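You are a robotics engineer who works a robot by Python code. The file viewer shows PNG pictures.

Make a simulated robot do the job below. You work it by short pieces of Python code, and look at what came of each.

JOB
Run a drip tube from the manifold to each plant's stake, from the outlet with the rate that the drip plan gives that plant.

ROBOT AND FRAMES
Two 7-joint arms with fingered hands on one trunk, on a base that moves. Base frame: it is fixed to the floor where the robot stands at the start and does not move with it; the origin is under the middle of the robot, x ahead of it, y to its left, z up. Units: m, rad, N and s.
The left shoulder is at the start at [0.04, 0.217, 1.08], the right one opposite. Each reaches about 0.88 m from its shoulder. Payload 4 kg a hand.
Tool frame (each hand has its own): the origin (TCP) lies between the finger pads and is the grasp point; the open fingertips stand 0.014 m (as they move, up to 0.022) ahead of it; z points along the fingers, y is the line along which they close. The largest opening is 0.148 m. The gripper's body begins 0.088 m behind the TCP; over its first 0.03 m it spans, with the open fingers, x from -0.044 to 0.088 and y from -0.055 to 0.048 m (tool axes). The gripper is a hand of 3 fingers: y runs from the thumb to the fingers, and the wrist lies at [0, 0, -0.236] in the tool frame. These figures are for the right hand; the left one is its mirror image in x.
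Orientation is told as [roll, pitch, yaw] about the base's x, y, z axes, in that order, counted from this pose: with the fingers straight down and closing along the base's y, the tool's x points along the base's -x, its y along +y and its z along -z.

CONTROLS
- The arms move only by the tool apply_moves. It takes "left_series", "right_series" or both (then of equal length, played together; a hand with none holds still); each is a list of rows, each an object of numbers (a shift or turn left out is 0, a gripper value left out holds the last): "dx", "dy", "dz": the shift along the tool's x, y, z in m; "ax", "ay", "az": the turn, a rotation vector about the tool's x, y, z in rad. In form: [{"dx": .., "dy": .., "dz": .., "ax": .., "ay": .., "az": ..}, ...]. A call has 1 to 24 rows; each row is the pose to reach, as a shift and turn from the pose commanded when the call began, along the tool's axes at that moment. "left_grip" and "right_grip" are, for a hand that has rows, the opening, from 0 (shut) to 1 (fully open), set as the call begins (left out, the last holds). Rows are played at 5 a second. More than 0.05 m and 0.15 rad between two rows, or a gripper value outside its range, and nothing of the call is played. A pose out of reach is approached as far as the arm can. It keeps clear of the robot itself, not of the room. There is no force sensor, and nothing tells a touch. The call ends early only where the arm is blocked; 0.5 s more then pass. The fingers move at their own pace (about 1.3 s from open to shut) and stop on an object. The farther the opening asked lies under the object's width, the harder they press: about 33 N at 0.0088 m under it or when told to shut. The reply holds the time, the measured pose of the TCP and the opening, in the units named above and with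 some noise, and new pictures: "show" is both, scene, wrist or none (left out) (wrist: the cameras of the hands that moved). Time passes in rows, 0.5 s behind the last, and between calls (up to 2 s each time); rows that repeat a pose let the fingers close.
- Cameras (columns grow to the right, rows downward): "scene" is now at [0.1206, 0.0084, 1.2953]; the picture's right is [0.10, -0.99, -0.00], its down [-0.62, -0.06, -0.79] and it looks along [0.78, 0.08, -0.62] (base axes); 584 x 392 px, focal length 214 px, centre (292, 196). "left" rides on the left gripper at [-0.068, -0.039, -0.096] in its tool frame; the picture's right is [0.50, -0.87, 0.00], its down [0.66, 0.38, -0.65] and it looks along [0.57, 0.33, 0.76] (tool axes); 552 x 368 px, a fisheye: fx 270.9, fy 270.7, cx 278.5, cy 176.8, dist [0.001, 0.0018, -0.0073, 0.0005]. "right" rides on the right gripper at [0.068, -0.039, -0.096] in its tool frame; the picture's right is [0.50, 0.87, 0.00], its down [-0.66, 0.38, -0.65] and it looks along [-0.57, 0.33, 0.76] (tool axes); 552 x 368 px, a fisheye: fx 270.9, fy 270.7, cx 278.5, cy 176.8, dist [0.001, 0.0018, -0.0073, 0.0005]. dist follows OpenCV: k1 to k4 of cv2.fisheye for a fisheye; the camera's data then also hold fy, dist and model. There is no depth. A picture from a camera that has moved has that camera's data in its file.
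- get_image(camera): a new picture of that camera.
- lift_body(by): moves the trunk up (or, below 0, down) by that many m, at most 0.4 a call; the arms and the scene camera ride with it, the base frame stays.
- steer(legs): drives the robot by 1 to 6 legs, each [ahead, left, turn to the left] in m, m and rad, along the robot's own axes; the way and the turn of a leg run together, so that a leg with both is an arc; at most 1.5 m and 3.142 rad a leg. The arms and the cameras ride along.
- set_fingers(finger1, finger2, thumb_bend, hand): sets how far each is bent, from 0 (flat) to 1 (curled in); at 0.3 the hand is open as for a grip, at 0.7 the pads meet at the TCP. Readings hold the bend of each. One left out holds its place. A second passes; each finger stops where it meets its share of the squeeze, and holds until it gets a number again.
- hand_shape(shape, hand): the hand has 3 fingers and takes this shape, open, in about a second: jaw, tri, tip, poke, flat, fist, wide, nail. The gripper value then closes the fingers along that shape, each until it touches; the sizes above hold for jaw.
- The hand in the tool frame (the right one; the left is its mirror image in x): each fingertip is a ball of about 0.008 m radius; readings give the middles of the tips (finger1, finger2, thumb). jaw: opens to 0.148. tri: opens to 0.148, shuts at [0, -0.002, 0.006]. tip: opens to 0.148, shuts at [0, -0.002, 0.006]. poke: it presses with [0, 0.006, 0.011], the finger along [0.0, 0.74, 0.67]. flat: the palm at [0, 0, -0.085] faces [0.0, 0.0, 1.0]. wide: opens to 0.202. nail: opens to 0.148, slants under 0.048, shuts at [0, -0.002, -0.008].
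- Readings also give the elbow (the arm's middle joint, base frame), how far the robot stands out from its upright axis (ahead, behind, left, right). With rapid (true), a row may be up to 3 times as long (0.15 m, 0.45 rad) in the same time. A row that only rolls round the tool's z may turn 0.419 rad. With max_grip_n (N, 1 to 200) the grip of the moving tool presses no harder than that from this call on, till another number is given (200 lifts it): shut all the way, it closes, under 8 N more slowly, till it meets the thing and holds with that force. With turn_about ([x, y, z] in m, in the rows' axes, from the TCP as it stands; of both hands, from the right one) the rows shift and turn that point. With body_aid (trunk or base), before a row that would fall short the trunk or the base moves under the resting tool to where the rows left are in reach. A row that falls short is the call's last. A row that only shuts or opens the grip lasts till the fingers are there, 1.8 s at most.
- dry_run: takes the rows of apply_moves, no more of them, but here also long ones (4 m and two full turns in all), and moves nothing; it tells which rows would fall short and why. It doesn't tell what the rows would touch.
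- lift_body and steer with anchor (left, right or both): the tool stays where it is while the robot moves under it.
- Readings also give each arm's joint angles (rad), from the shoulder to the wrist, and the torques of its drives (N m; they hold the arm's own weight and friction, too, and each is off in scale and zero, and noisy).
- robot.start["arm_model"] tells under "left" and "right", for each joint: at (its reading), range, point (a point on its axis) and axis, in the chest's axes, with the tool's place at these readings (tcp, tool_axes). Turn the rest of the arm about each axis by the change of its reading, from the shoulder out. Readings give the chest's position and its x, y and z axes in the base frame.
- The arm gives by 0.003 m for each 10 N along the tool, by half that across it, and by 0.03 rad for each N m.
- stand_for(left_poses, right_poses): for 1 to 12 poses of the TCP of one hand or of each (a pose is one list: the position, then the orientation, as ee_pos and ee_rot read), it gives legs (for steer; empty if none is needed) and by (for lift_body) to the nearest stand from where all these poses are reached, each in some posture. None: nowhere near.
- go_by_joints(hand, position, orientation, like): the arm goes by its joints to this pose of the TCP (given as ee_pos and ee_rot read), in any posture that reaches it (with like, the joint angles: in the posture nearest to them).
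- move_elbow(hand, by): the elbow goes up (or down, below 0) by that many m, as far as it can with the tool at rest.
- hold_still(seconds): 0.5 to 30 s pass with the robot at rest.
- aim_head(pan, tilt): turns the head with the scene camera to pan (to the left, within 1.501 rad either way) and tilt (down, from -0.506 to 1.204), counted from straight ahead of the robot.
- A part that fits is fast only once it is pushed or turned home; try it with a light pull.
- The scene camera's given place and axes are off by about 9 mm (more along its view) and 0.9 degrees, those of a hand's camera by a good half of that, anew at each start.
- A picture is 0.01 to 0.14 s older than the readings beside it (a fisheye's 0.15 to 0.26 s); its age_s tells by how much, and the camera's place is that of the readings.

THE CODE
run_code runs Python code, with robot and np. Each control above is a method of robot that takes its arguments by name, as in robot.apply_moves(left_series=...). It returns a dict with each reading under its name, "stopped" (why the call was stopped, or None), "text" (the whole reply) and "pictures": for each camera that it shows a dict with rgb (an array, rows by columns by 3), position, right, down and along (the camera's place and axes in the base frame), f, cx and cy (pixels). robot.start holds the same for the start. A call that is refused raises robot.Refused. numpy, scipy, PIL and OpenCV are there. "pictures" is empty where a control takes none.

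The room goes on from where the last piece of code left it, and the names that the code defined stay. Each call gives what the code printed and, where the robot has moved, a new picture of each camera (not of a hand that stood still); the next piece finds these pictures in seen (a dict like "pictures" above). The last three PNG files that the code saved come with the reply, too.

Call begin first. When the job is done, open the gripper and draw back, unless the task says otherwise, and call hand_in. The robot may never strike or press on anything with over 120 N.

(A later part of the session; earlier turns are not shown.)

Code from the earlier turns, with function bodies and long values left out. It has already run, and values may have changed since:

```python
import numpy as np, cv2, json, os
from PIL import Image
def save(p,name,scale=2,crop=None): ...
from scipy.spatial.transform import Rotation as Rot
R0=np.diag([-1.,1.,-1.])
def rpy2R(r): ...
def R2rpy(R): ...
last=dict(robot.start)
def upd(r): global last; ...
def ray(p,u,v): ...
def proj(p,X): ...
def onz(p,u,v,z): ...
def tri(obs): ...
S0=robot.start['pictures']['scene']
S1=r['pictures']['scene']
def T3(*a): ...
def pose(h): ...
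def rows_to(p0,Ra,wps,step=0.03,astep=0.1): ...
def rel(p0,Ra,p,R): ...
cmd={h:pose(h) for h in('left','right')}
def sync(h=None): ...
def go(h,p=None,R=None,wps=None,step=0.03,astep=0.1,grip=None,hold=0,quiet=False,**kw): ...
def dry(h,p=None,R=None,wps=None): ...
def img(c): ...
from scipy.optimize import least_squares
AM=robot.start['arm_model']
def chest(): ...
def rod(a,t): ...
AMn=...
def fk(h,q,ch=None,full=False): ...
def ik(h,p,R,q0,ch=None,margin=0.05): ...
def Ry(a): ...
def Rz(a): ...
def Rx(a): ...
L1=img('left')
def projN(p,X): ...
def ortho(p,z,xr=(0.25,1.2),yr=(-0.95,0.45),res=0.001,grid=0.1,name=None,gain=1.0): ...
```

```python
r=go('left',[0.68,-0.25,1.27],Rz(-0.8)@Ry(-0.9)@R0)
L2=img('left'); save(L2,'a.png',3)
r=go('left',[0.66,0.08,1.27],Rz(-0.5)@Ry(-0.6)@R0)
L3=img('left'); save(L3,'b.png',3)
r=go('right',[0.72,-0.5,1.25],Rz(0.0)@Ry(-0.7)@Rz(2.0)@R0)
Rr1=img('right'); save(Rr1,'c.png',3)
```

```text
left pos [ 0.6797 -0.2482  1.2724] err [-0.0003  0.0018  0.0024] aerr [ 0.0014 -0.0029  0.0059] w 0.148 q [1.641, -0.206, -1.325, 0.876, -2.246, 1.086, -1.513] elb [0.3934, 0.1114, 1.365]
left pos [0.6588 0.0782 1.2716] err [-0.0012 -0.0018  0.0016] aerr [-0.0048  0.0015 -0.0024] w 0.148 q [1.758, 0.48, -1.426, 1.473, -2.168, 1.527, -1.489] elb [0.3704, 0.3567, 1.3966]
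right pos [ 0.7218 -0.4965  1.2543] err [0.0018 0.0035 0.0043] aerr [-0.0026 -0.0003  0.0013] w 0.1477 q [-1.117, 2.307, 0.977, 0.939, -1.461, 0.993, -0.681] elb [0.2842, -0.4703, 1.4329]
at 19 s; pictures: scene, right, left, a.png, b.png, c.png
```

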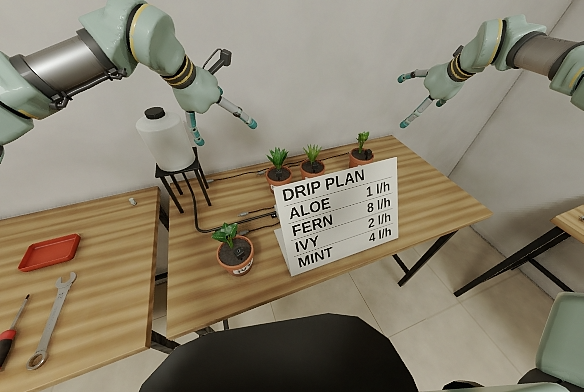

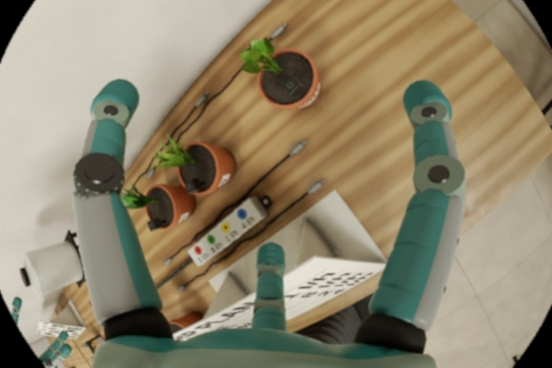

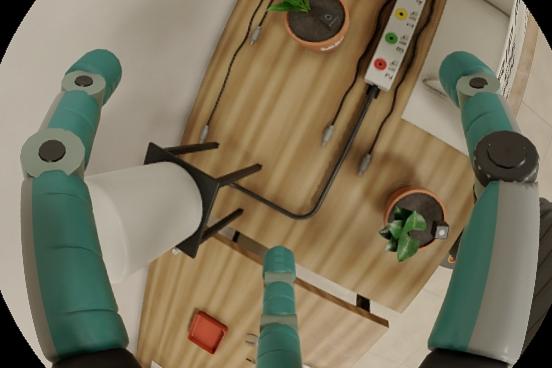

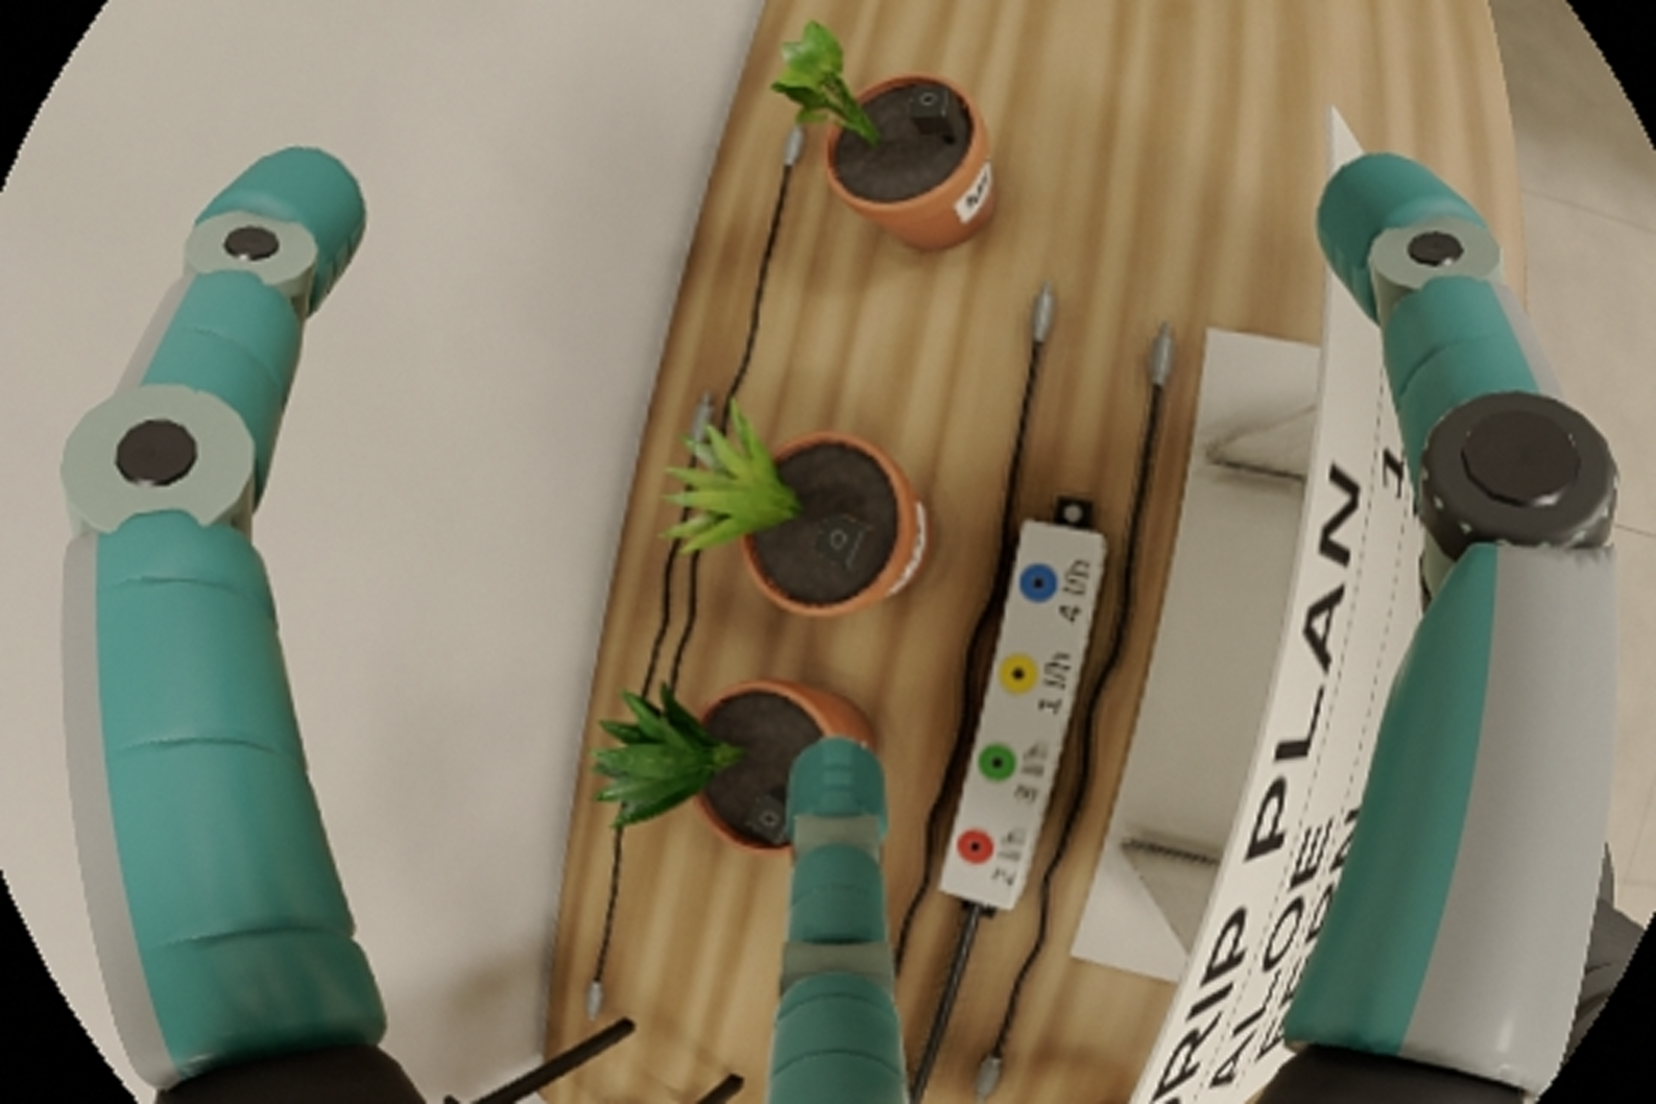

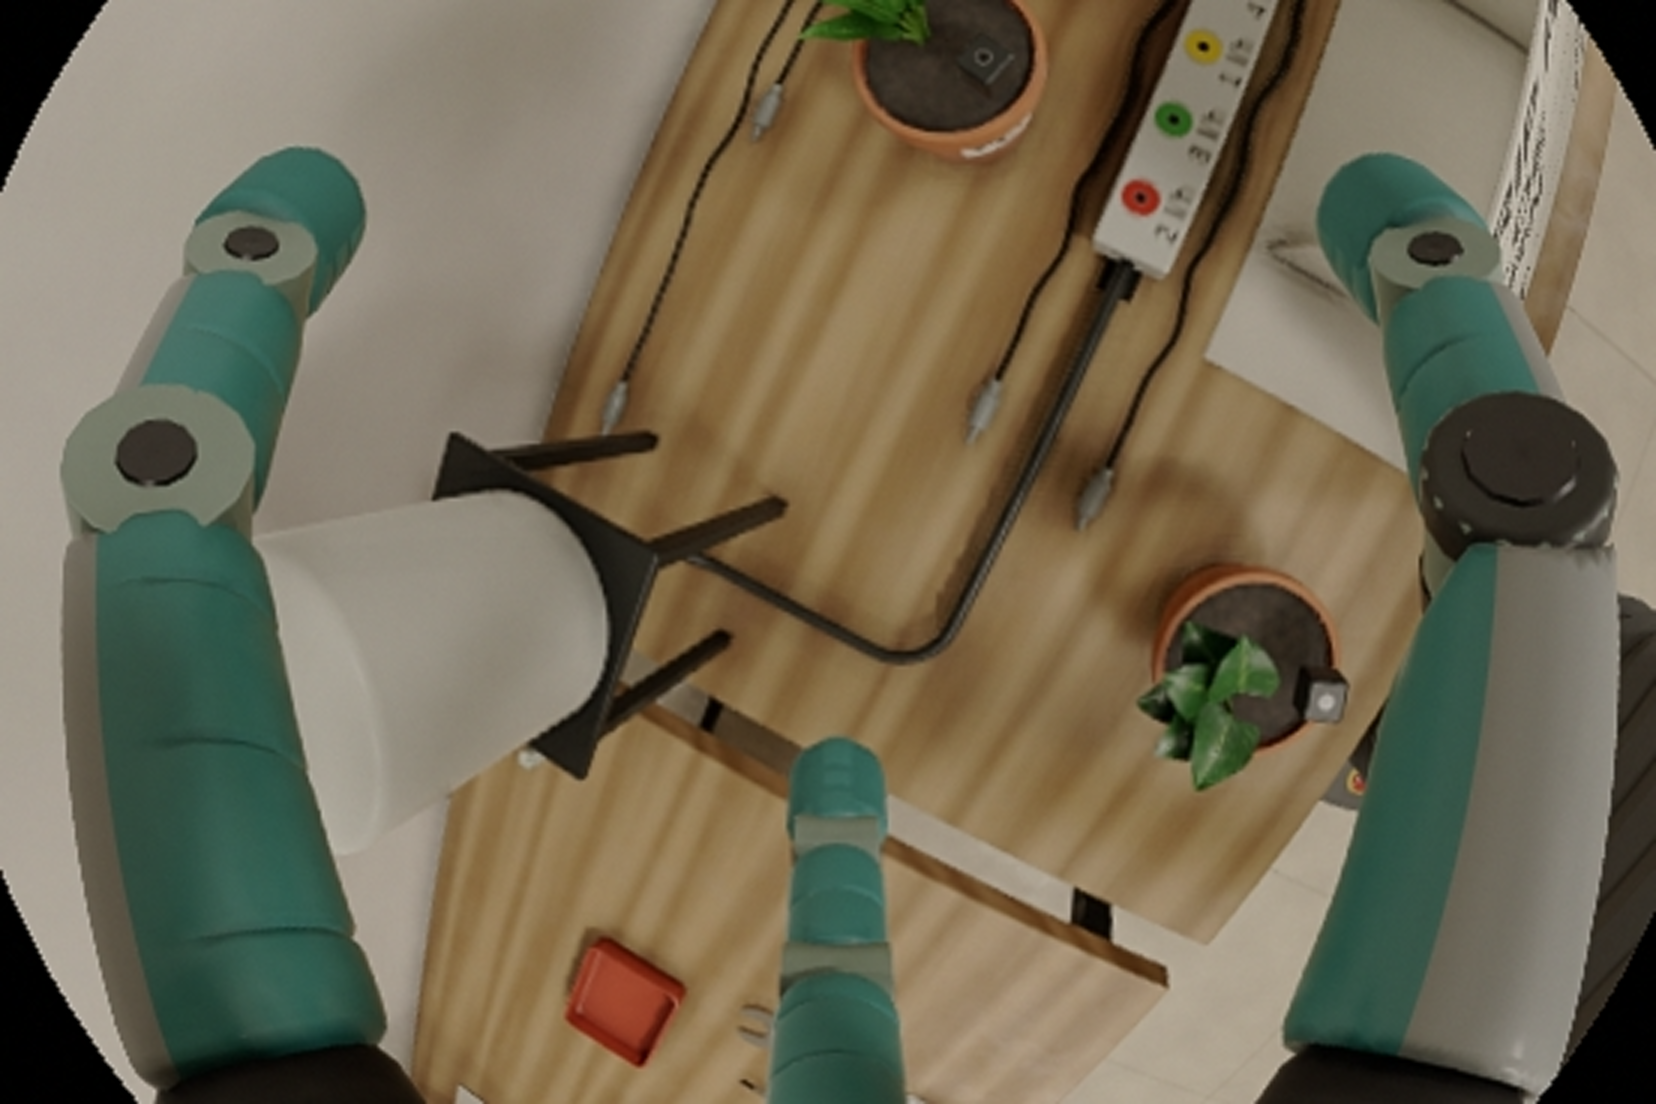

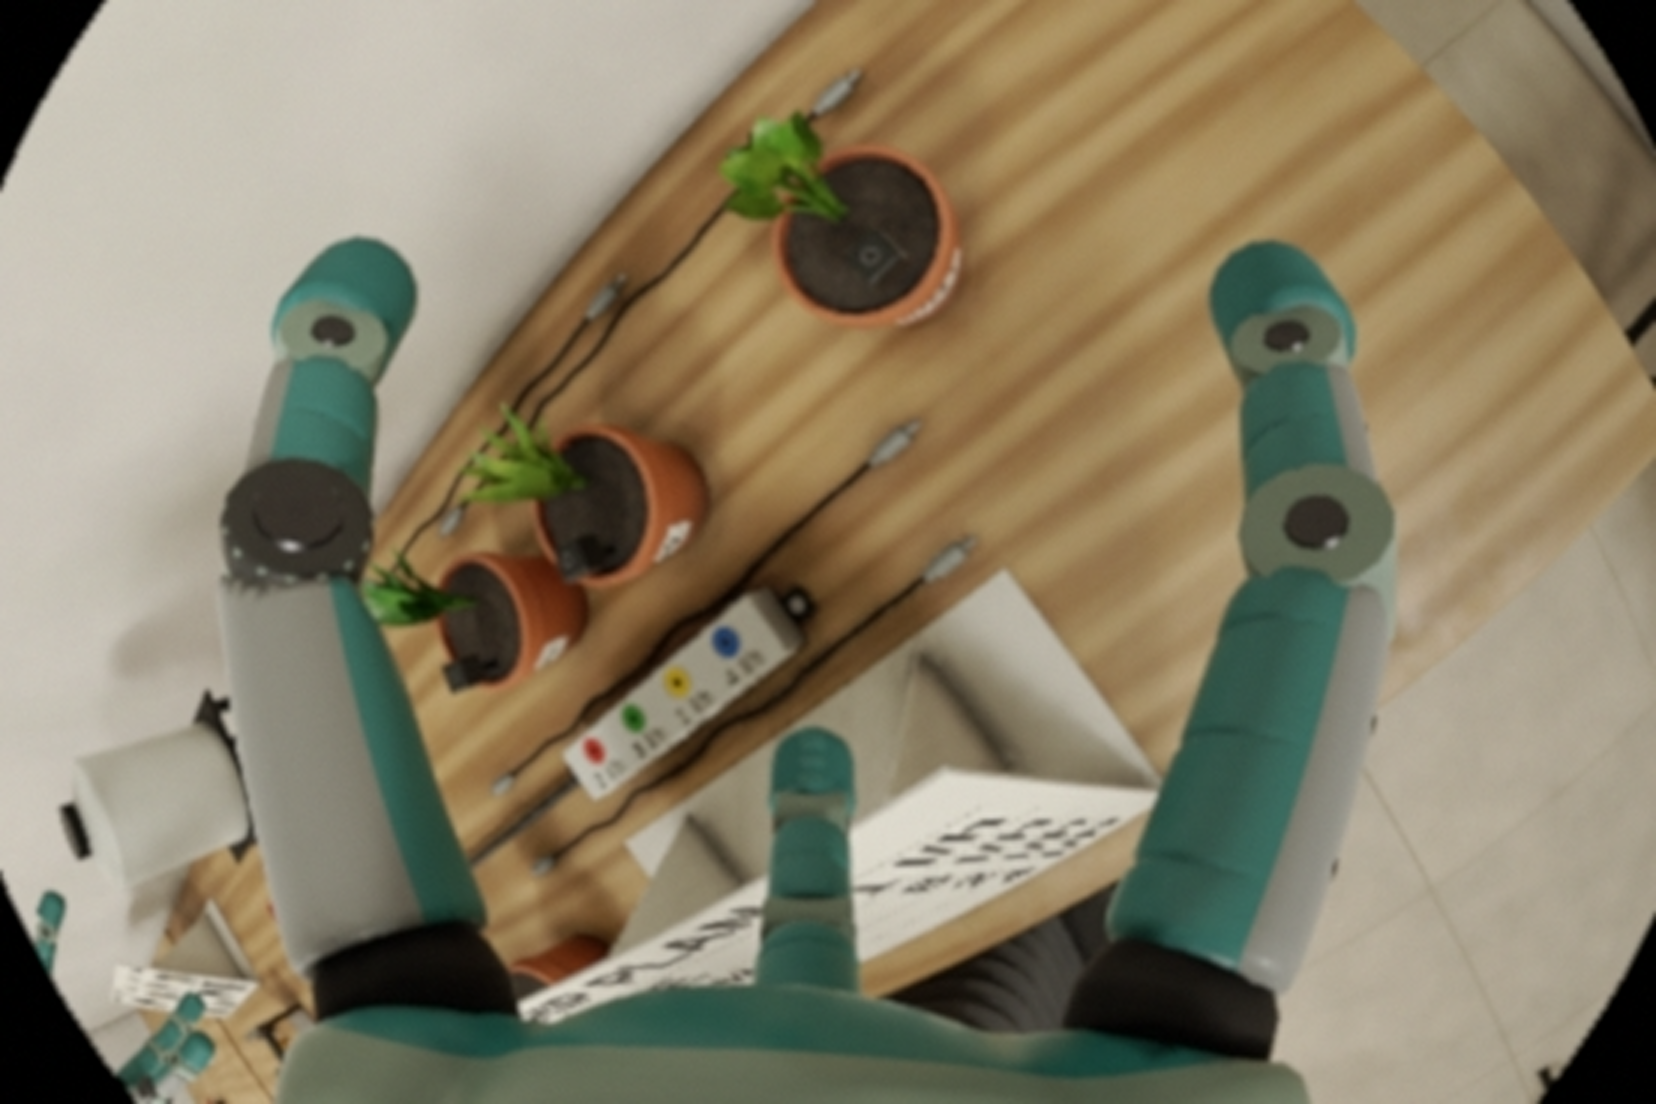

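```python
obs={'red':[(L1,1049,616),(L2,974,846),(L3,1140,198),(Rr1,594,750)],
'green':[(L1,1092,534),(L2,997,762),(L3,1173,119),(Rr1,633,718)],
'yellow':[(L1,1134,450),(L2,1018,674),(L3,1203,46),(Rr1,677,682)],
'blue':[(L1,1173,367),(L2,1038,583),(Rr1,725,642)],
'fern':[(L1,873,521),(L2,769,819),(L3,984,57)],
'aloe':[(L1,1017,251),(L2,838,539),(S1,943,495)],
'mint':[(L2,927,99),(Rr1,869,256)],
'ivy':[(L3,1326,702),(S0,812,645),(S1,715,750)],
'AL':[(L1,988,878),(L2,989,1076),(L3,1096,495)],
'AR':[(L2,1161,358),(Rr1,943,563)],
'BL':[(L3,986,405),(Rr1,503,783)],
'BR':[(L1,1221,130),(L2,1043,315),(Rr1,888,446)],
'CL':[(L1,579,724),(L2,595,998),(L3,615,403)],
'CR':[(L1,850,142),(L2,701,418),(Rr1,602,300)],
'DL':[(L3,768,108),(Rr1,452,520)],
'DR':[(L2,793,148),(Rr1,835,96)],
'sTL':[(L1,1163,1000),(S0,997,409),(S1,820,558)],
'sTR':[(L2,1333,105),(Rr1,945,768),(S0,1553,390),(S1,1191,468)],
'sBackL':[(L1,1108,762),(L2,1072,955),(L3,1205,357)],
'sBackR':[(L2,1208,328),(Rr1,1005,570)],
}
P={}
for k,v in obs.items():
    X,e=T3(*v); P[k]=X; print(k,X,[list(x) for x in e])
r=upd(robot.aim_head(pan=1.0,tilt=0.7)); S2=r['pictures']['scene']; save(S2,'a.png',3)
ortho(Rr1,0.845,name='b.png')
```

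```text
red [ 0.679  -0.0783  0.8965] [[np.float64(-1.0), np.float64(-0.3)], [np.float64(-1.0), np.float64(-1.3)], [np.float64(-1.9), np.float64(-0.8)], [np.float64(1.5), np.float64(3.0)]]
green [ 0.6899 -0.1333  0.8983] [[np.float64(-0.7), np.float64(-0.4)], [np.float64(-1.4), np.float64(-1.1)], [np.float64(-1.6), np.float64(-0.6)], [np.float64(1.7), np.float64(3.0)]]
yellow [ 0.7008 -0.1879  0.8999] [[np.float64(-0.7), np.float64(-0.2)], [np.float64(-1.4), np.float64(-1.1)], [np.float64(-1.5), np.float64(-0.6)], [np.float64(1.7), np.float64(2.9)]]
blue [ 0.7127 -0.2419  0.9016] [[np.float64(-1.1), np.float64(-0.3)], [np.float64(-2.1), np.float64(-0.9)], [np.float64(1.8), np.float64(2.4)]]
fern [ 0.7709 -0.0714  1.0003] [[np.float64(0.1), np.float64(0.9)], [np.float64(-0.2), np.float64(-0.5)], [np.float64(-0.0), np.float64(-0.2)]]
aloe [ 0.8056 -0.2217  0.9804] [[np.float64(-3.2), np.float64(3.4)], [np.float64(-0.5), np.float64(0.3)], [np.float64(2.0), np.float64(-0.1)]]
mint [ 0.8464 -0.4729  1.0119] [[np.float64(-0.7), np.float64(-0.1)], [np.float64(0.6), np.float64(0.6)]]
ivy [0.4374 0.0838 0.9967] [[np.float64(-2.4), np.float64(2.5)], [np.float64(1.2), np.float64(-1.6)], [np.float64(1.3), np.float64(1.2)]]
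AL [0.589  0.0838 0.8735] [[np.float64(0.6), np.float64(-0.1)], [np.float64(-0.2), np.float64(0.2)], [np.float64(-0.4), np.float64(-0.1)]]
AR [ 0.6967 -0.4     0.8863] [[np.float64(-3.0), np.float64(-0.4)], [np.float64(2.0), np.float64(2.4)]]
BL [0.6846 0.0823 0.8671] [[np.float64(-2.7), np.float64(-1.7)], [np.float64(1.2), np.float64(1.9)]]
BR [ 0.7778 -0.4023  0.8864] [[np.float64(-0.2), np.float64(-0.3)], [np.float64(-2.3), np.float64(-0.2)], [np.float64(1.9), np.float64(2.1)]]
CL [0.8967 0.2368 0.8733] [[np.float64(0.7), np.float64(0.3)], [np.float64(-0.3), np.float64(-0.1)], [np.float64(-0.4), np.float64(-0.1)]]
CR [ 0.9908 -0.2545  0.8826] [[np.float64(0.7), np.float64(-0.1)], [np.float64(-0.5), np.float64(0.5)], [np.float64(-0.0), np.float64(-0.3)]]
DL [ 0.9251 -0.0018  0.8672] [[np.float64(-1.0), np.float64(-0.5)], [np.float64(0.6), np.float64(0.6)]]
DR [ 1.0098 -0.4829  0.8884] [[np.float64(0.3), np.float64(0.1)], [np.float64(-0.3), np.float64(-0.2)]]
sTL [ 0.547  -0.0306  1.1227] [[np.float64(-3.4), np.float64(1.4)], [np.float64(0.7), np.float64(-1.0)], [np.float64(0.9), np.float64(1.2)]]
sTR [ 0.6356 -0.4416  1.1201] [[np.float64(-7.3), np.float64(4.5)], [np.float64(6.4), np.float64(4.7)], [np.float64(1.1), np.float64(-2.0)], [np.float64(0.7), np.float64(0.0)]]
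sBackL [ 0.5858 -0.0288  0.8684] [[np.float64(0.1), np.float64(0.1)], [np.float64(-0.1), np.float64(-0.1)], [np.float64(0.0), np.float64(-0.0)]]
sBackR [ 0.6755 -0.4318  0.8795] [[np.float64(-3.0), np.float64(-0.4)], [np.float64(2.1), np.float64(2.5)]]
at 21 s; pictures: scene, a.png, b.png
```

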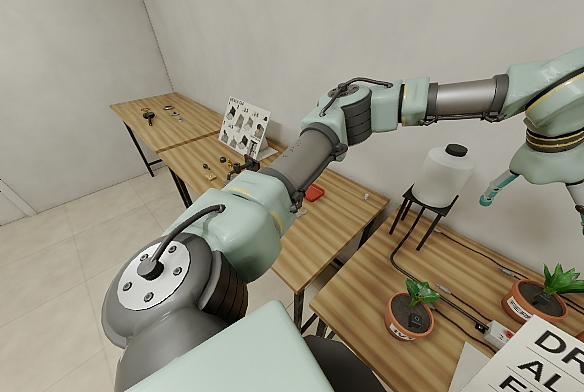

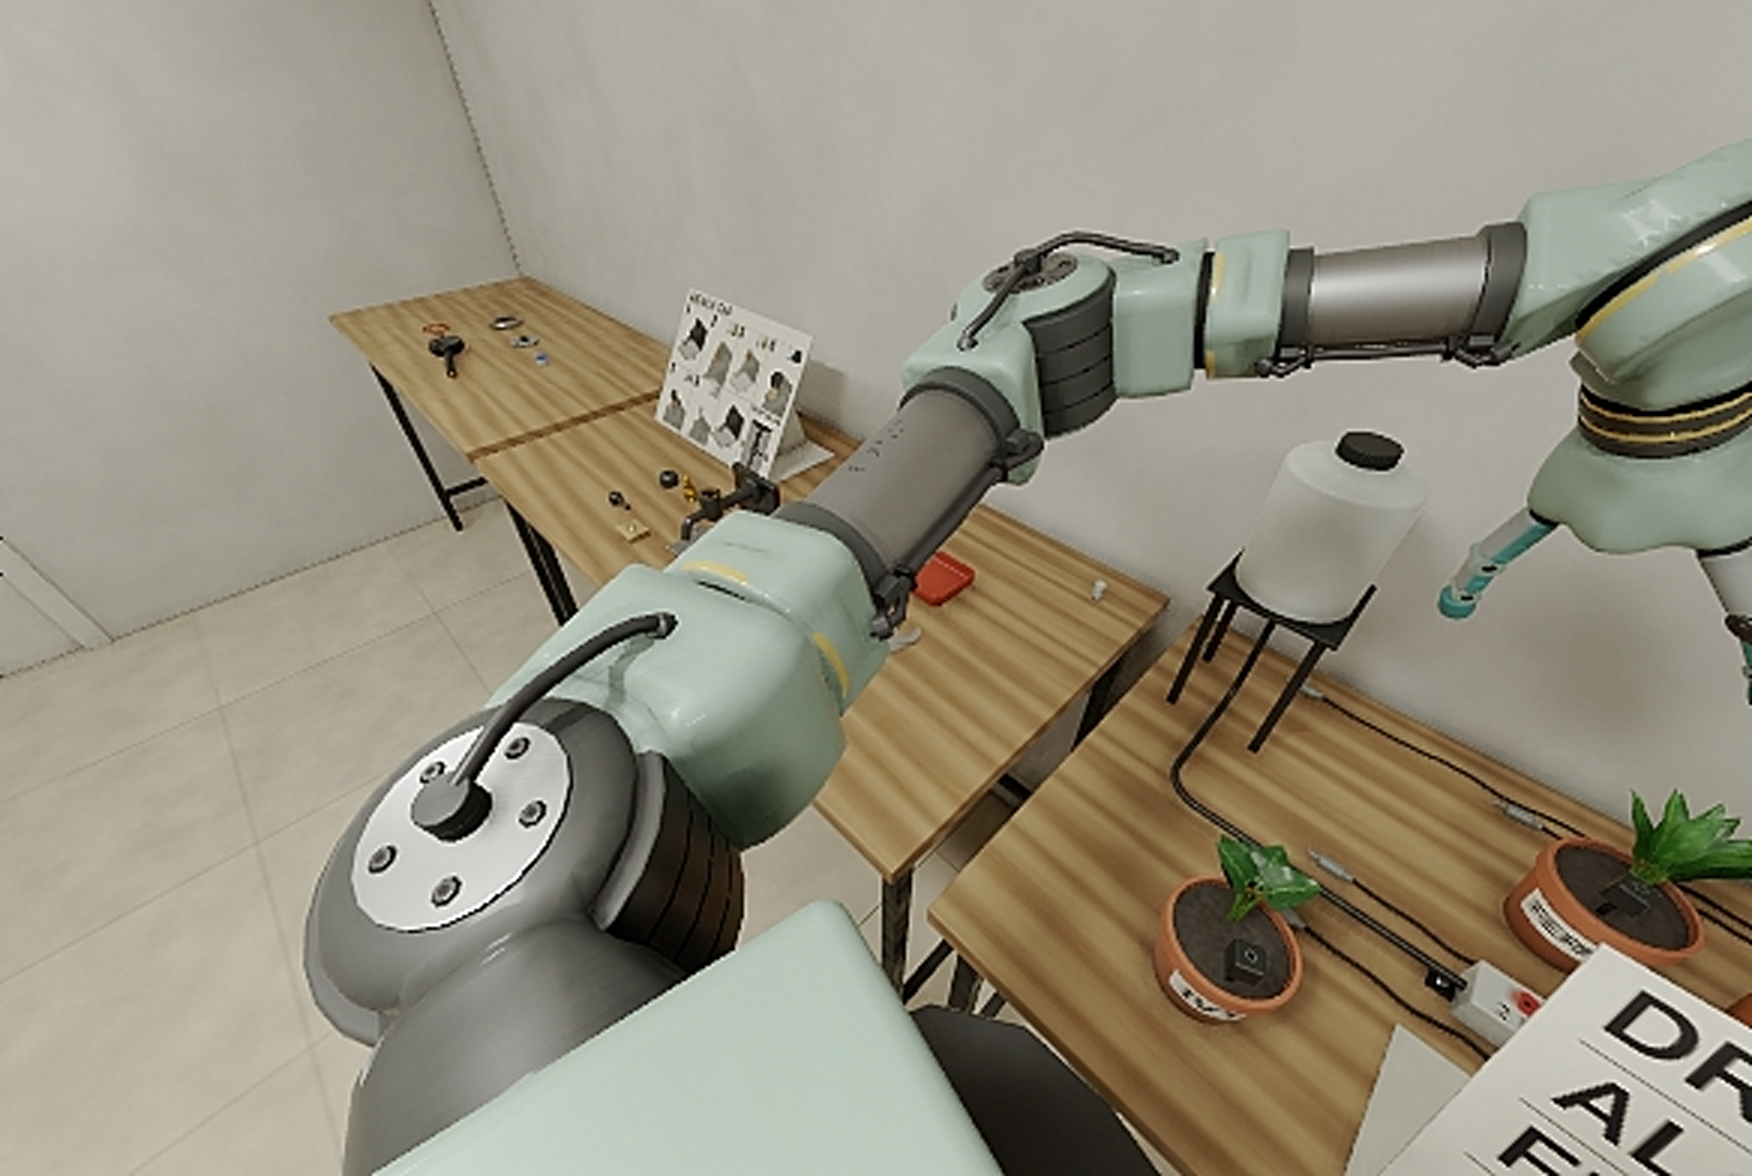

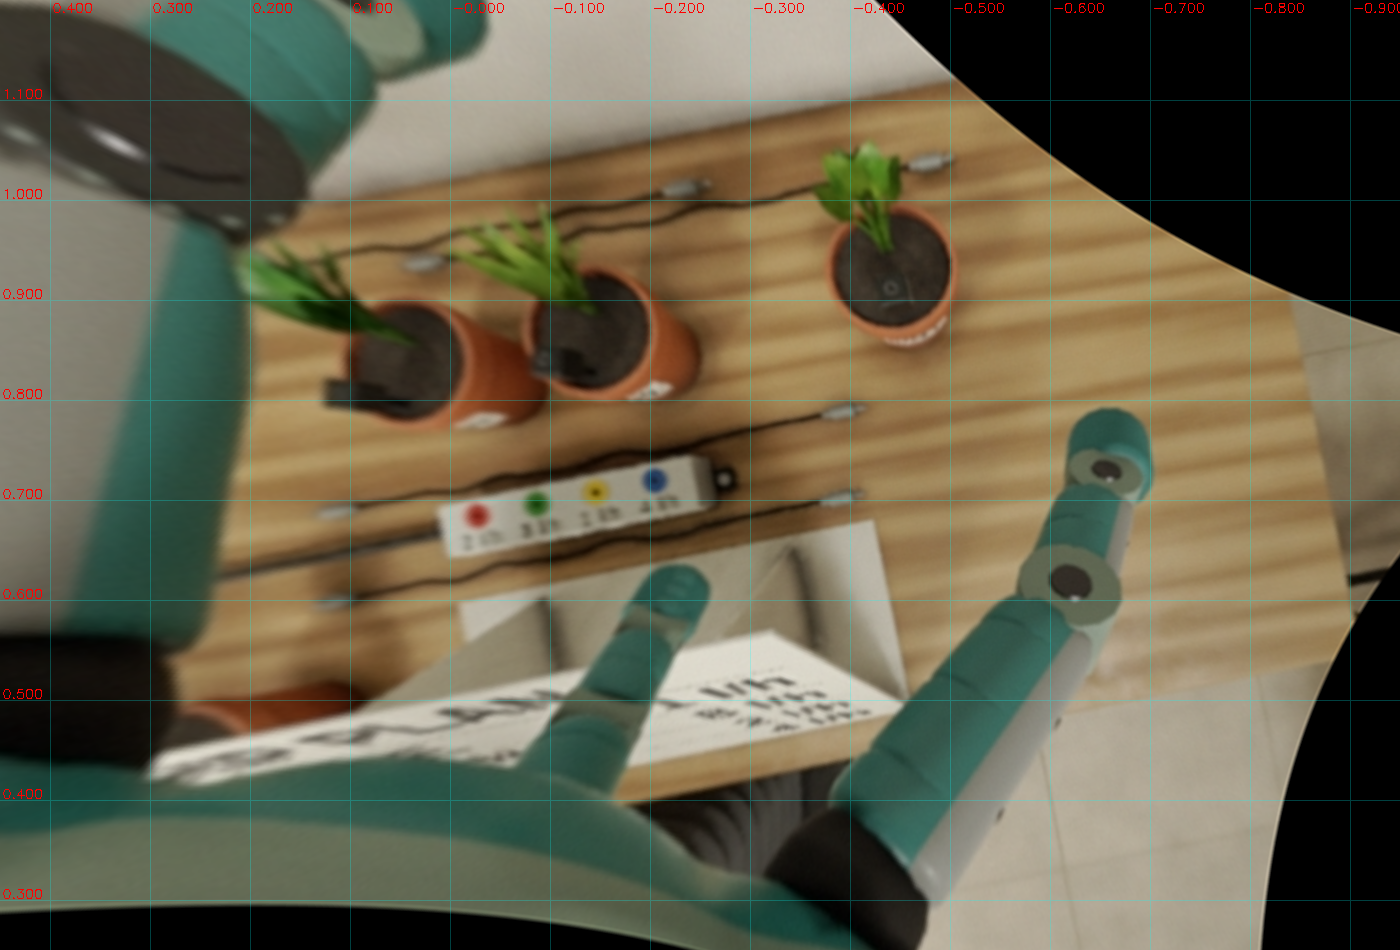

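```python
r=upd(robot.aim_head(pan=0.0,tilt=0.5))
ims=[]
def grip(h,g,n=2,**kw):
    r=upd(robot.apply_moves(**{h+'_series':[dict(dx=0.)]*n,h+'_grip':float(g)},**kw))
    return r
for sh in ['jaw','tri','tip','nail']:
    upd(robot.hand_shape(shape=sh,hand='left'))
    for g in [0.3,0.1,0.0]:
        r=grip('left',g,n=3,max_grip_n=20)
        print(sh,g,last['left_gripper_width'],last['left_bend'],last['left_fingertips'])
        if g==0.1:
            a=img('left')['rgb']; b=img('scene')['rgb']
            u,v=proj(img('scene'),pose('left')[0]).astype(int)
            b=cv2.resize(np.ascontiguousarray(b[v-60:v+32,u-70:u+50]),None,fx=4,fy=4,interpolation=cv2.INTER_CUBIC)
            ims.append(np.hstack([a,b]))
Image.fromarray(np.vstack(ims)).save('a.png')
```

```text
jaw 0.3 0.0434 [0.58, 0.58, 0.58] [[-0.0256, 0.0152, 0.0058], [0.0257, 0.015, 0.0062], [-0.0003, -0.0305, 0.0062]]
jaw 0.1 0.0143 [0.66, 0.66, 0.66] [[-0.0121, 0.0073, 0.0063], [0.0131, 0.0068, 0.006], [0.0001, -0.0154, 0.0058]]
jaw 0.0 0.0 [0.7, 0.7, 0.7] [[-0.0041, 0.0034, 0.0068], [0.0055, 0.0028, 0.0063], [-0.0005, -0.0061, 0.0053]]
tri 0.3 0.0429 [0.58, 0.58, 0.58] [[-0.0262, 0.0141, 0.0058], [0.0259, 0.0156, 0.0065], [0.001, -0.0312, 0.0064]]
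tri 0.1 0.015 [0.67, 0.67, 0.66] [[-0.0123, 0.0069, 0.0049], [0.013, 0.007, 0.0049], [-0.0002, -0.0154, 0.0057]]
tri 0.0 0.0 [0.71, 0.71, 0.7] [[-0.006, 0.0031, 0.0061], [0.0052, 0.0041, 0.0062], [0.0002, -0.0061, 0.004]]
tip 0.3 0.0425 [0.59, 0.59, 0.58] [[-0.0233, 0.0143, 0.0063], [0.0243, 0.0139, 0.0053], [0.0006, -0.0294, 0.0063]]
tip 0.1 0.0137 [0.66, 0.66, 0.66] [[-0.0129, 0.0076, 0.0057], [0.0134, 0.0068, 0.0061], [-0.0007, -0.015, 0.0062]]
tip 0.0 0.0 [0.71, 0.71, 0.7] [[-0.0054, 0.0034, 0.0055], [0.0051, 0.0022, 0.0061], [-0.0012, -0.0055, 0.0058]]
nail 0.3 0.0428 [0.62, 0.62, 0.51] [[-0.0247, 0.0151, -0.008], [0.0259, 0.015, -0.0077], [0.0002, -0.03, -0.0075]]
nail 0.1 0.0144 [0.72, 0.72, 0.6] [[-0.0132, 0.0076, -0.0084], [0.0128, 0.0074, -0.0091], [-0.0001, -0.0145, -0.0079]]
nail 0.0 0.0 [0.75, 0.75, 0.65] [[-0.0062, 0.003, -0.0078], [0.0046, 0.0039, -0.0079], [0.0004, -0.0059, -0.0085]]
at 49 s; pictures: scene, left, a.png
```

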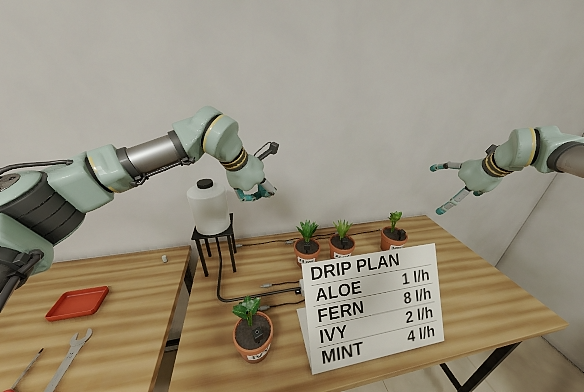

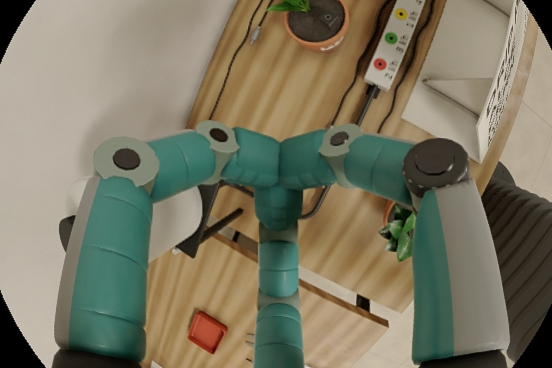

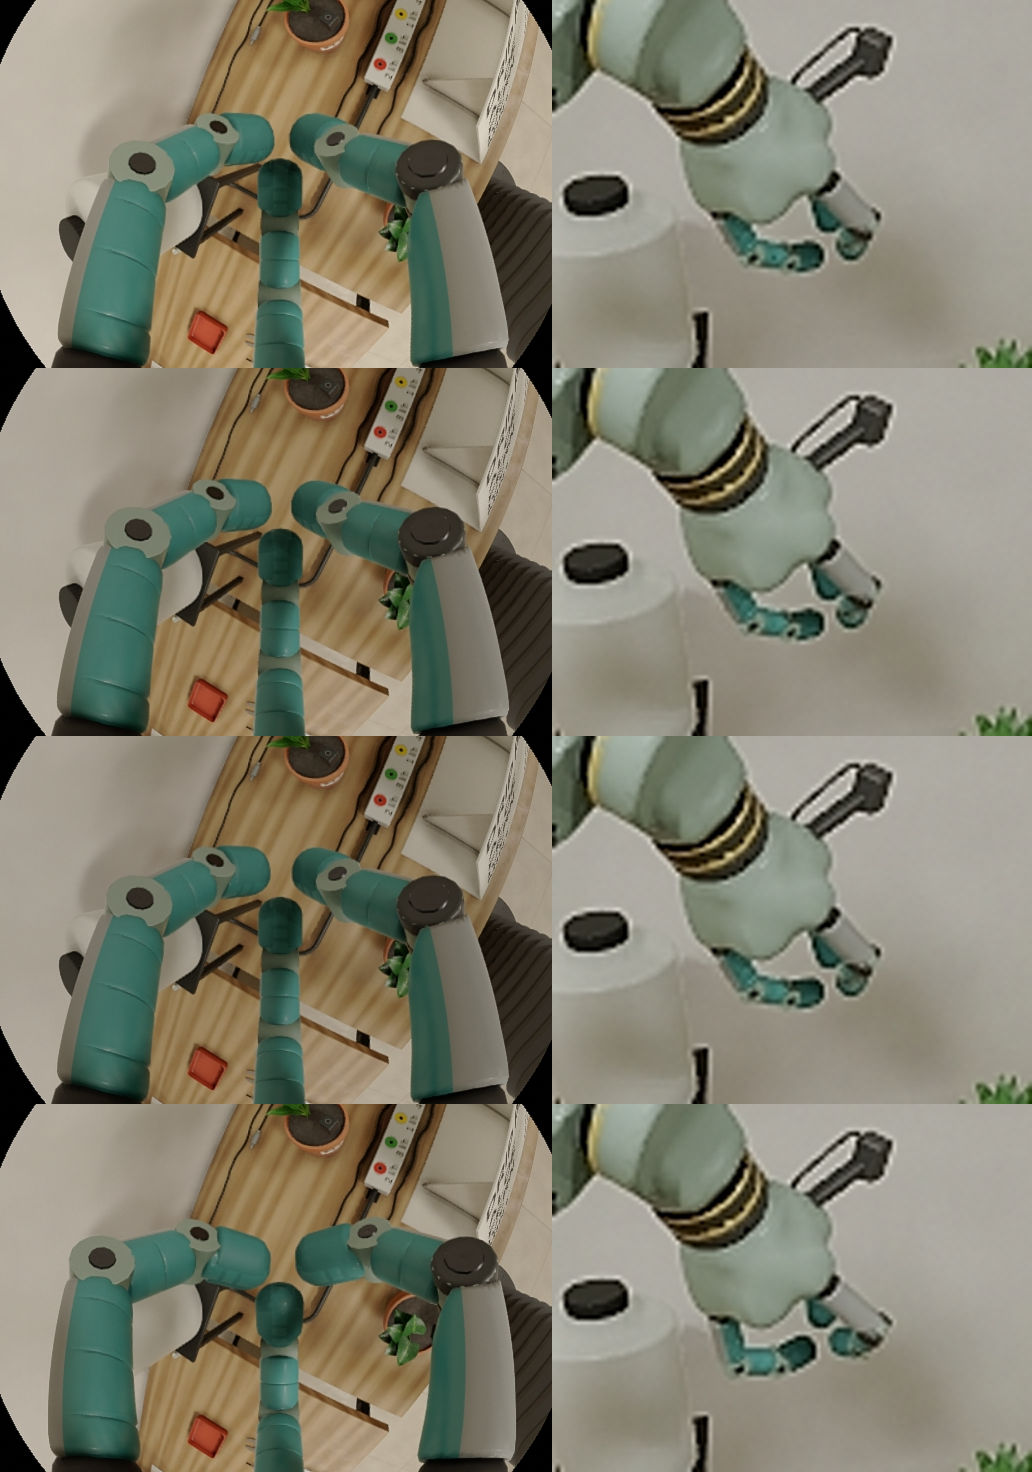

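```python
upd(robot.hand_shape(shape='jaw',hand='left'))
def snap(c):
    p=dict(img(c)); p['cam']=c
    if c!='scene':
        p['tp'],p['tR']=pose(c); p['tips']=np.array(last[c+'_fingertips'])
    return p
for p,c in [(L1,'left'),(L2,'left'),(L3,'left'),(Rr1,'right'),(S0,'scene'),(S1,'scene'),(S2,'scene')]: p['cam']=c
CAL=[]
sync()
CAL.append(snap('right'))
go('right',[0.62,-0.6,1.27],Rz(0.0)@Ry(-0.5)@Rz(1.0)@R0); robot.hold_still(seconds=0.5); CAL.append(snap('right'))
for p,R in [([0.70,0.02,1.20],Rz(-0.7)@Ry(-0.7)@R0),([0.72,-0.08,1.20],Rz(-0.4)@Ry(-0.7)@Rz(-0.9)@R0),([0.72,-0.12,1.22],Rz(-0.5)@Ry(-0.8)@Rz(0.9)@R0),([0.70,-0.2,1.22],Rz(-0.8)@Ry(-0.8)@Rz(1.6)@R0)]:
    go('left',p,R); robot.hold_still(seconds=0.5); CAL.append(snap('left'))
Image.fromarray(np.vstack([np.hstack([c['rgb'] for c in CAL[i:i+3]]) for i in (0,3)])).save('a.png')
```

```text
right pos [ 0.6179 -0.6021  1.2684] err [-0.0021 -0.0021 -0.0016] aerr [ 0.0012 -0.0019  0.0021] w 0.1477 q [-0.908, 2.206, 0.705, 0.82, -1.326, 1.332, -0.106] elb [0.2379, -0.5021, 1.4522]
left pos [0.7006 0.0223 1.1984] err [ 0.0006  0.0023 -0.0016] aerr [ 0.004  -0.0047  0.0022] w 0.1477 q [1.573, 0.379, -1.386, 1.318, -2.145, 1.253, -1.655] elb [0.3902, 0.3258, 1.334]
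left pos [ 0.7211 -0.0736  1.1996] err [ 0.0011  0.0064 -0.0004] aerr [ 0.0053 -0.0018  0.0004] w 0.1477 q [1.696, 0.056, -1.618, 1.079, -2.238, 1.222, -2.065] elb [0.4043, 0.2044, 1.3717]
left pos [ 0.7207 -0.1186  1.2186] err [ 0.0007  0.0014 -0.0014] aerr [ 0.003  -0.0002 -0.0005] w 0.1477 q [1.529, -0.003, -1.26, 1.079, -2.569, 1.342, -0.457] elb [0.4026, 0.1869, 1.3193]
left pos [ 0.7004 -0.1974  1.2181] err [ 0.0004  0.0026 -0.0019] aerr [ 0.0005 -0.0036  0.0039] w 0.1477 q [1.477, -0.169, -1.07, 0.871, -2.48, 1.292, -0.171] elb [0.3935, 0.1287, 1.3092]
at 65 s; pictures: scene, right, left, a.png
```

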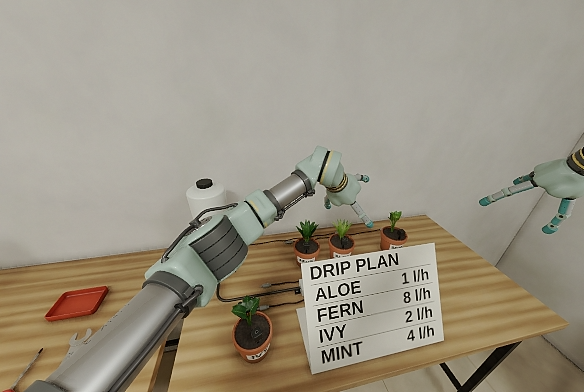

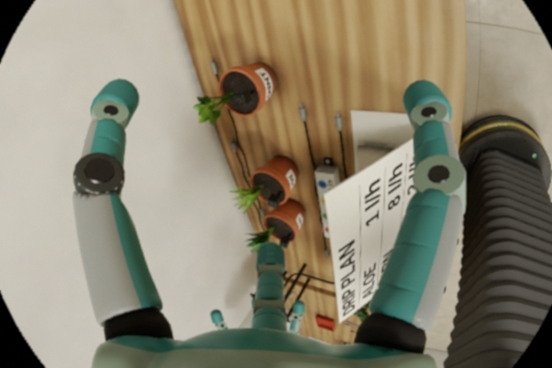

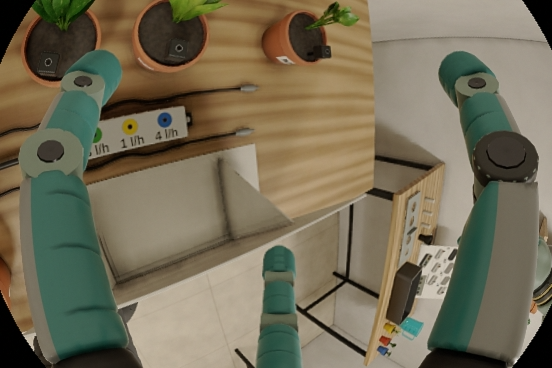

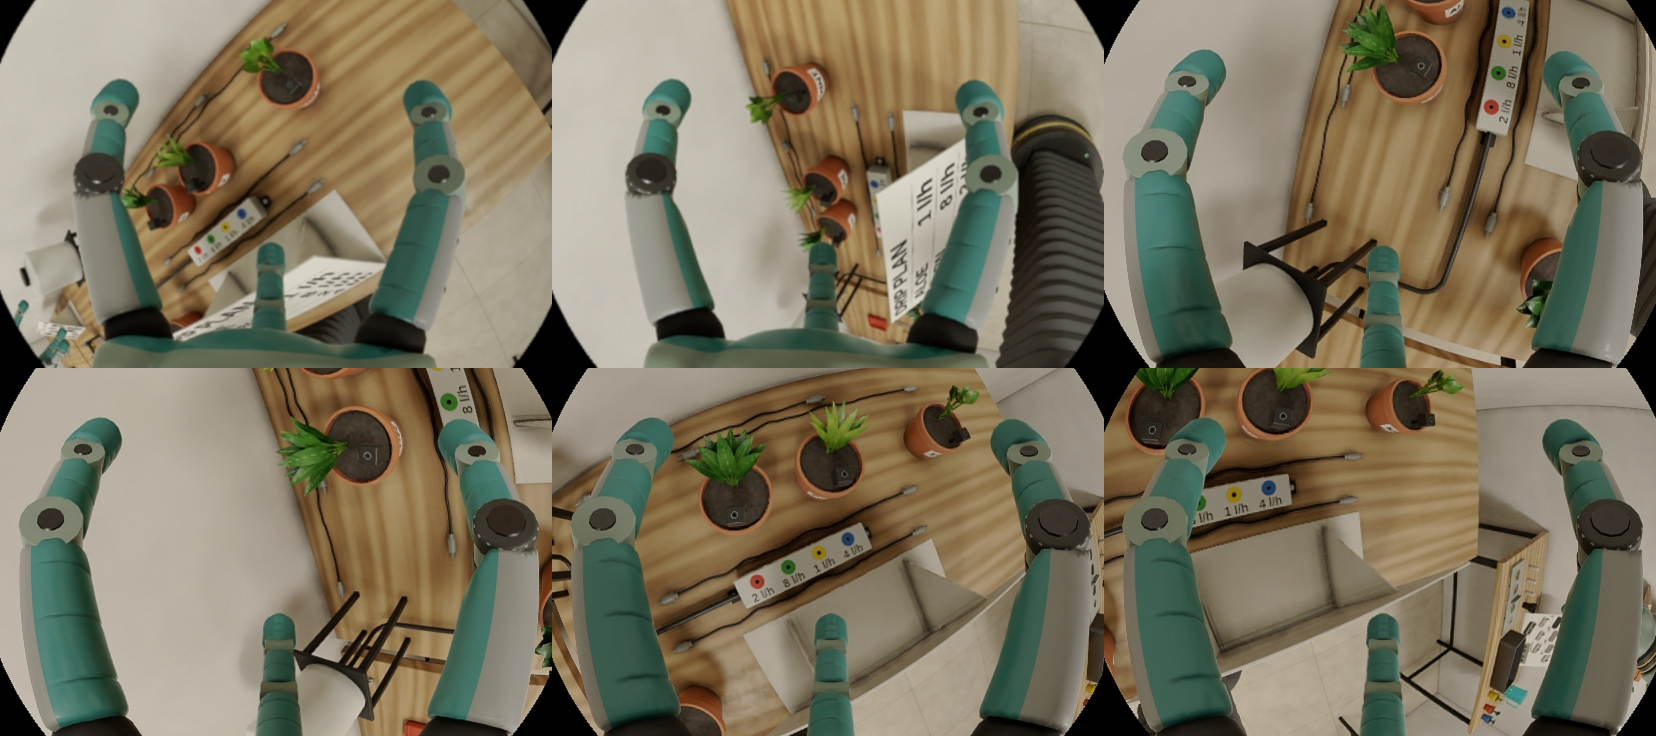

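```python
for c in (CAL[0],CAL[2]):
    print(c['cam'],'campos tool',c['tR'].T@(c['position']-c['tp']),'axes',c['tR'].T@c['right'],c['tR'].T@c['down'],c['tR'].T@c['along'])
    for t in c['tips']: print(t,proj(c,c['tp']+c['tR']@t))
Image.fromarray(cv2.resize(np.vstack([CAL[0]['rgb'],CAL[2]['rgb']]),None,fx=2,fy=2,interpolation=cv2.INTER_CUBIC)).save('a.png')
```

```text
right campos tool [ 0.0695 -0.0394 -0.0963] axes [0.4993 0.8666 0.0025] [-0.6537  0.3786 -0.6552] [-0.5687  0.3255  0.7553]
[0.0712 0.0406 0.006 ] [436.7986  91.7646]
[-0.0705  0.041   0.0058] [278.5594 255.9281]
[-0.0003 -0.0813  0.0059] [120.2738  93.7858]
left campos tool [-0.0689 -0.0364 -0.0947] axes [ 0.5001 -0.866  -0.001 ] [ 0.6551  0.3791 -0.6534] [0.5662 0.3262 0.7569]
[-0.0713  0.0414  0.0056] [120.6132  90.3026]
[0.0707 0.0411 0.0063] [282.306  256.5051]
[-0.0001 -0.0821  0.007 ] [444.1582  90.0697]
at 65 s; pictures: a.png
```

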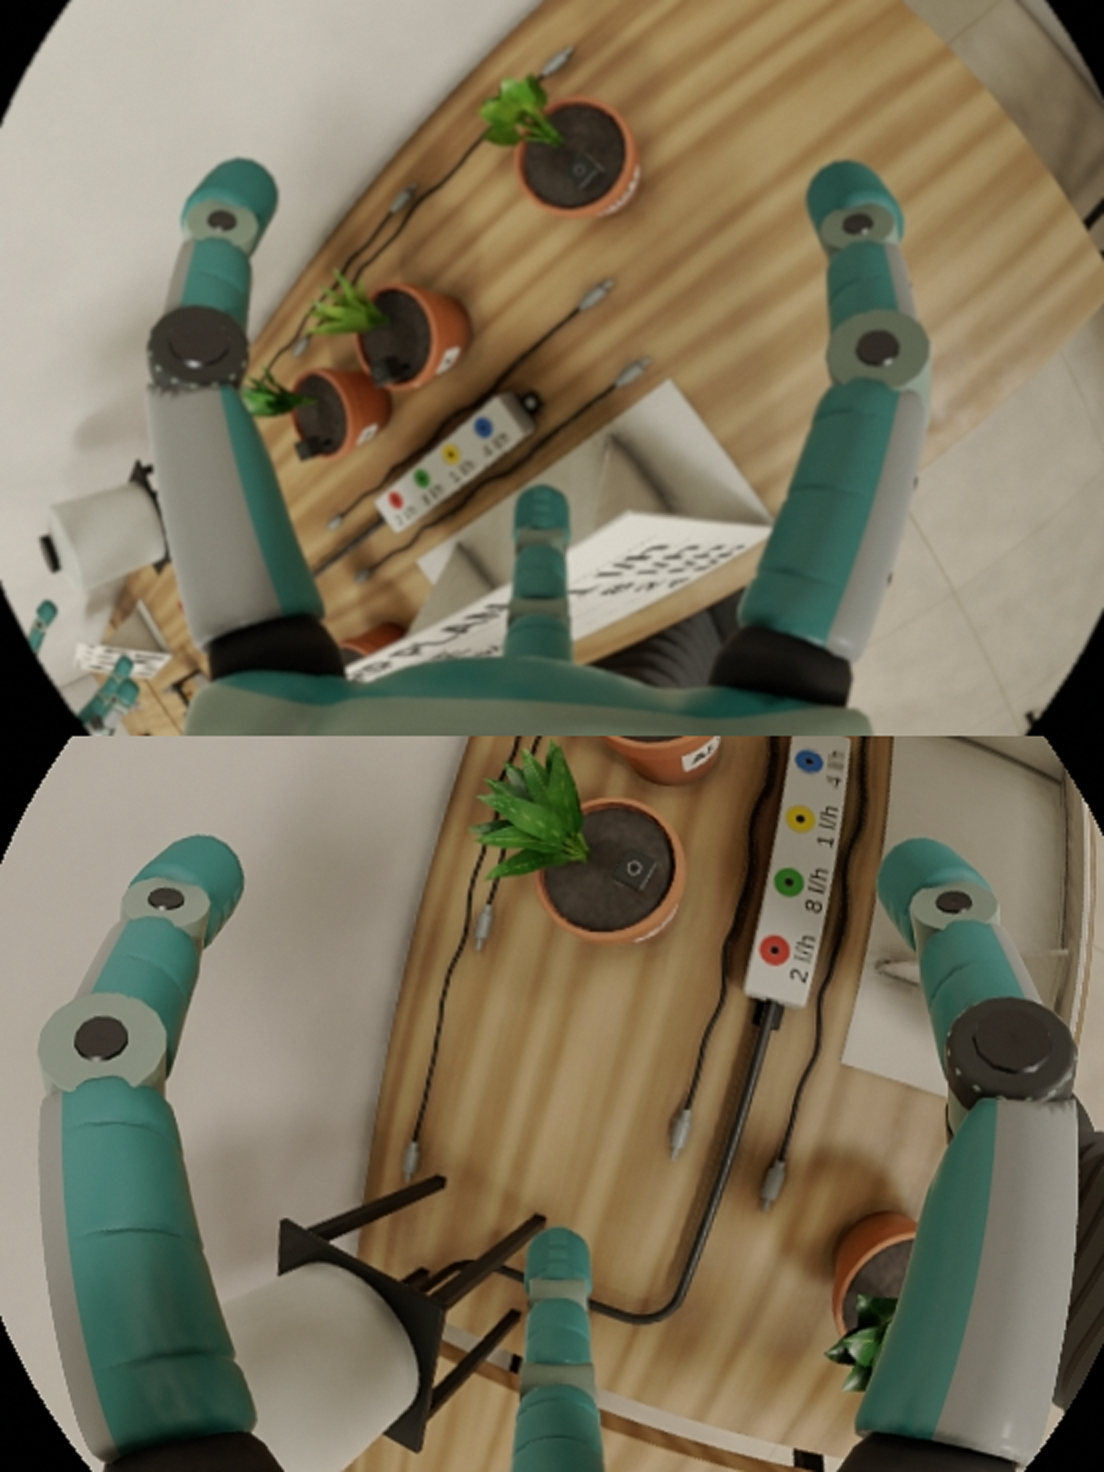

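```python
r=robot.get_image(camera='left'); print(r.keys()); print(r['text'][:300])
for i in range(6):
    r=upd(robot.hold_still(seconds=0.5)); tp,tR=pose('left'); c=img('left')
    print(tp,last['left_ee_rot'],c['position'],c['along'],tR.T@(c['position']-tp), fk('left',last['left_joint angles'])[0], last['chest position'],last['robot x, y, heading'])
print(cmd['left'][0],R2rpy(cmd['left'][1]))
```

```text
dict_keys(['stopped', 'text', 'taken', 'pictures'])
taken
[ 0.7005 -0.1973  1.218 ] [-0.802, 0.016, 0.795] [ 0.7189 -0.117   1.3124] [-0.1789 -0.6343 -0.7522] [-0.0687 -0.0387 -0.0974] [ 0.6972 -0.1952  1.2233] [0.0077, -0.0041, 1.3294] [0.0, 0.0008, -0.0]
[ 0.7005 -0.1972  1.218 ] [-0.802, 0.016, 0.795] [ 0.719  -0.117   1.3124] [-0.1788 -0.6343 -0.7522] [-0.0687 -0.0388 -0.0973] [ 0.6972 -0.1952  1.2233] [0.0077, -0.0041, 1.3294] [0.0, 0.0008, -0.0]
[ 0.7005 -0.1973  1.218 ] [-0.802, 0.016, 0.795] [ 0.719  -0.117   1.3123] [-0.1789 -0.6343 -0.7521] [-0.0688 -0.0387 -0.0973] [ 0.6972 -0.1952  1.2233] [0.0077, -0.0041, 1.3294] [0.0, 0.0008, -0.0]
[ 0.7005 -0.1973  1.218 ] [-0.802, 0.016, 0.795] [ 0.7189 -0.117   1.3123] [-0.1789 -0.6343 -0.7522] [-0.0687 -0.0386 -0.0973] [ 0.6972 -0.1952  1.2233] [0.0077, -0.0041, 1.3294] [0.0, 0.0008, -0.0]
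[ 0.7005 -0.1973  1.218 ] [-0.802, 0.016, 0.795] [ 0.7189 -0.117   1.3124] [-0.1789 -0.6343 -0.7522] [-0.0687 -0.0387 -0.0974] [ 0.6972 -0.1952  1.2233] [0.0077, -0.0041, 1.3294] [0.0, 0.0008, -0.0]
[ 0.7005 -0.1973  1.218 ] [-0.802, 0.016, 0.795] [ 0.7189 -0.117   1.3123] [-0.1789 -0.6343 -0.7521] [-0.0687 -0.0386 -0.0973] [ 0.6972 -0.1952  1.2233] [0.0077, -0.0041, 1.3294] [0.0, 0.0008, -0.0]
[ 0.7  -0.2   1.22] [-0.7998  0.0209  0.7911]
at 68 s; pictures: scene
```

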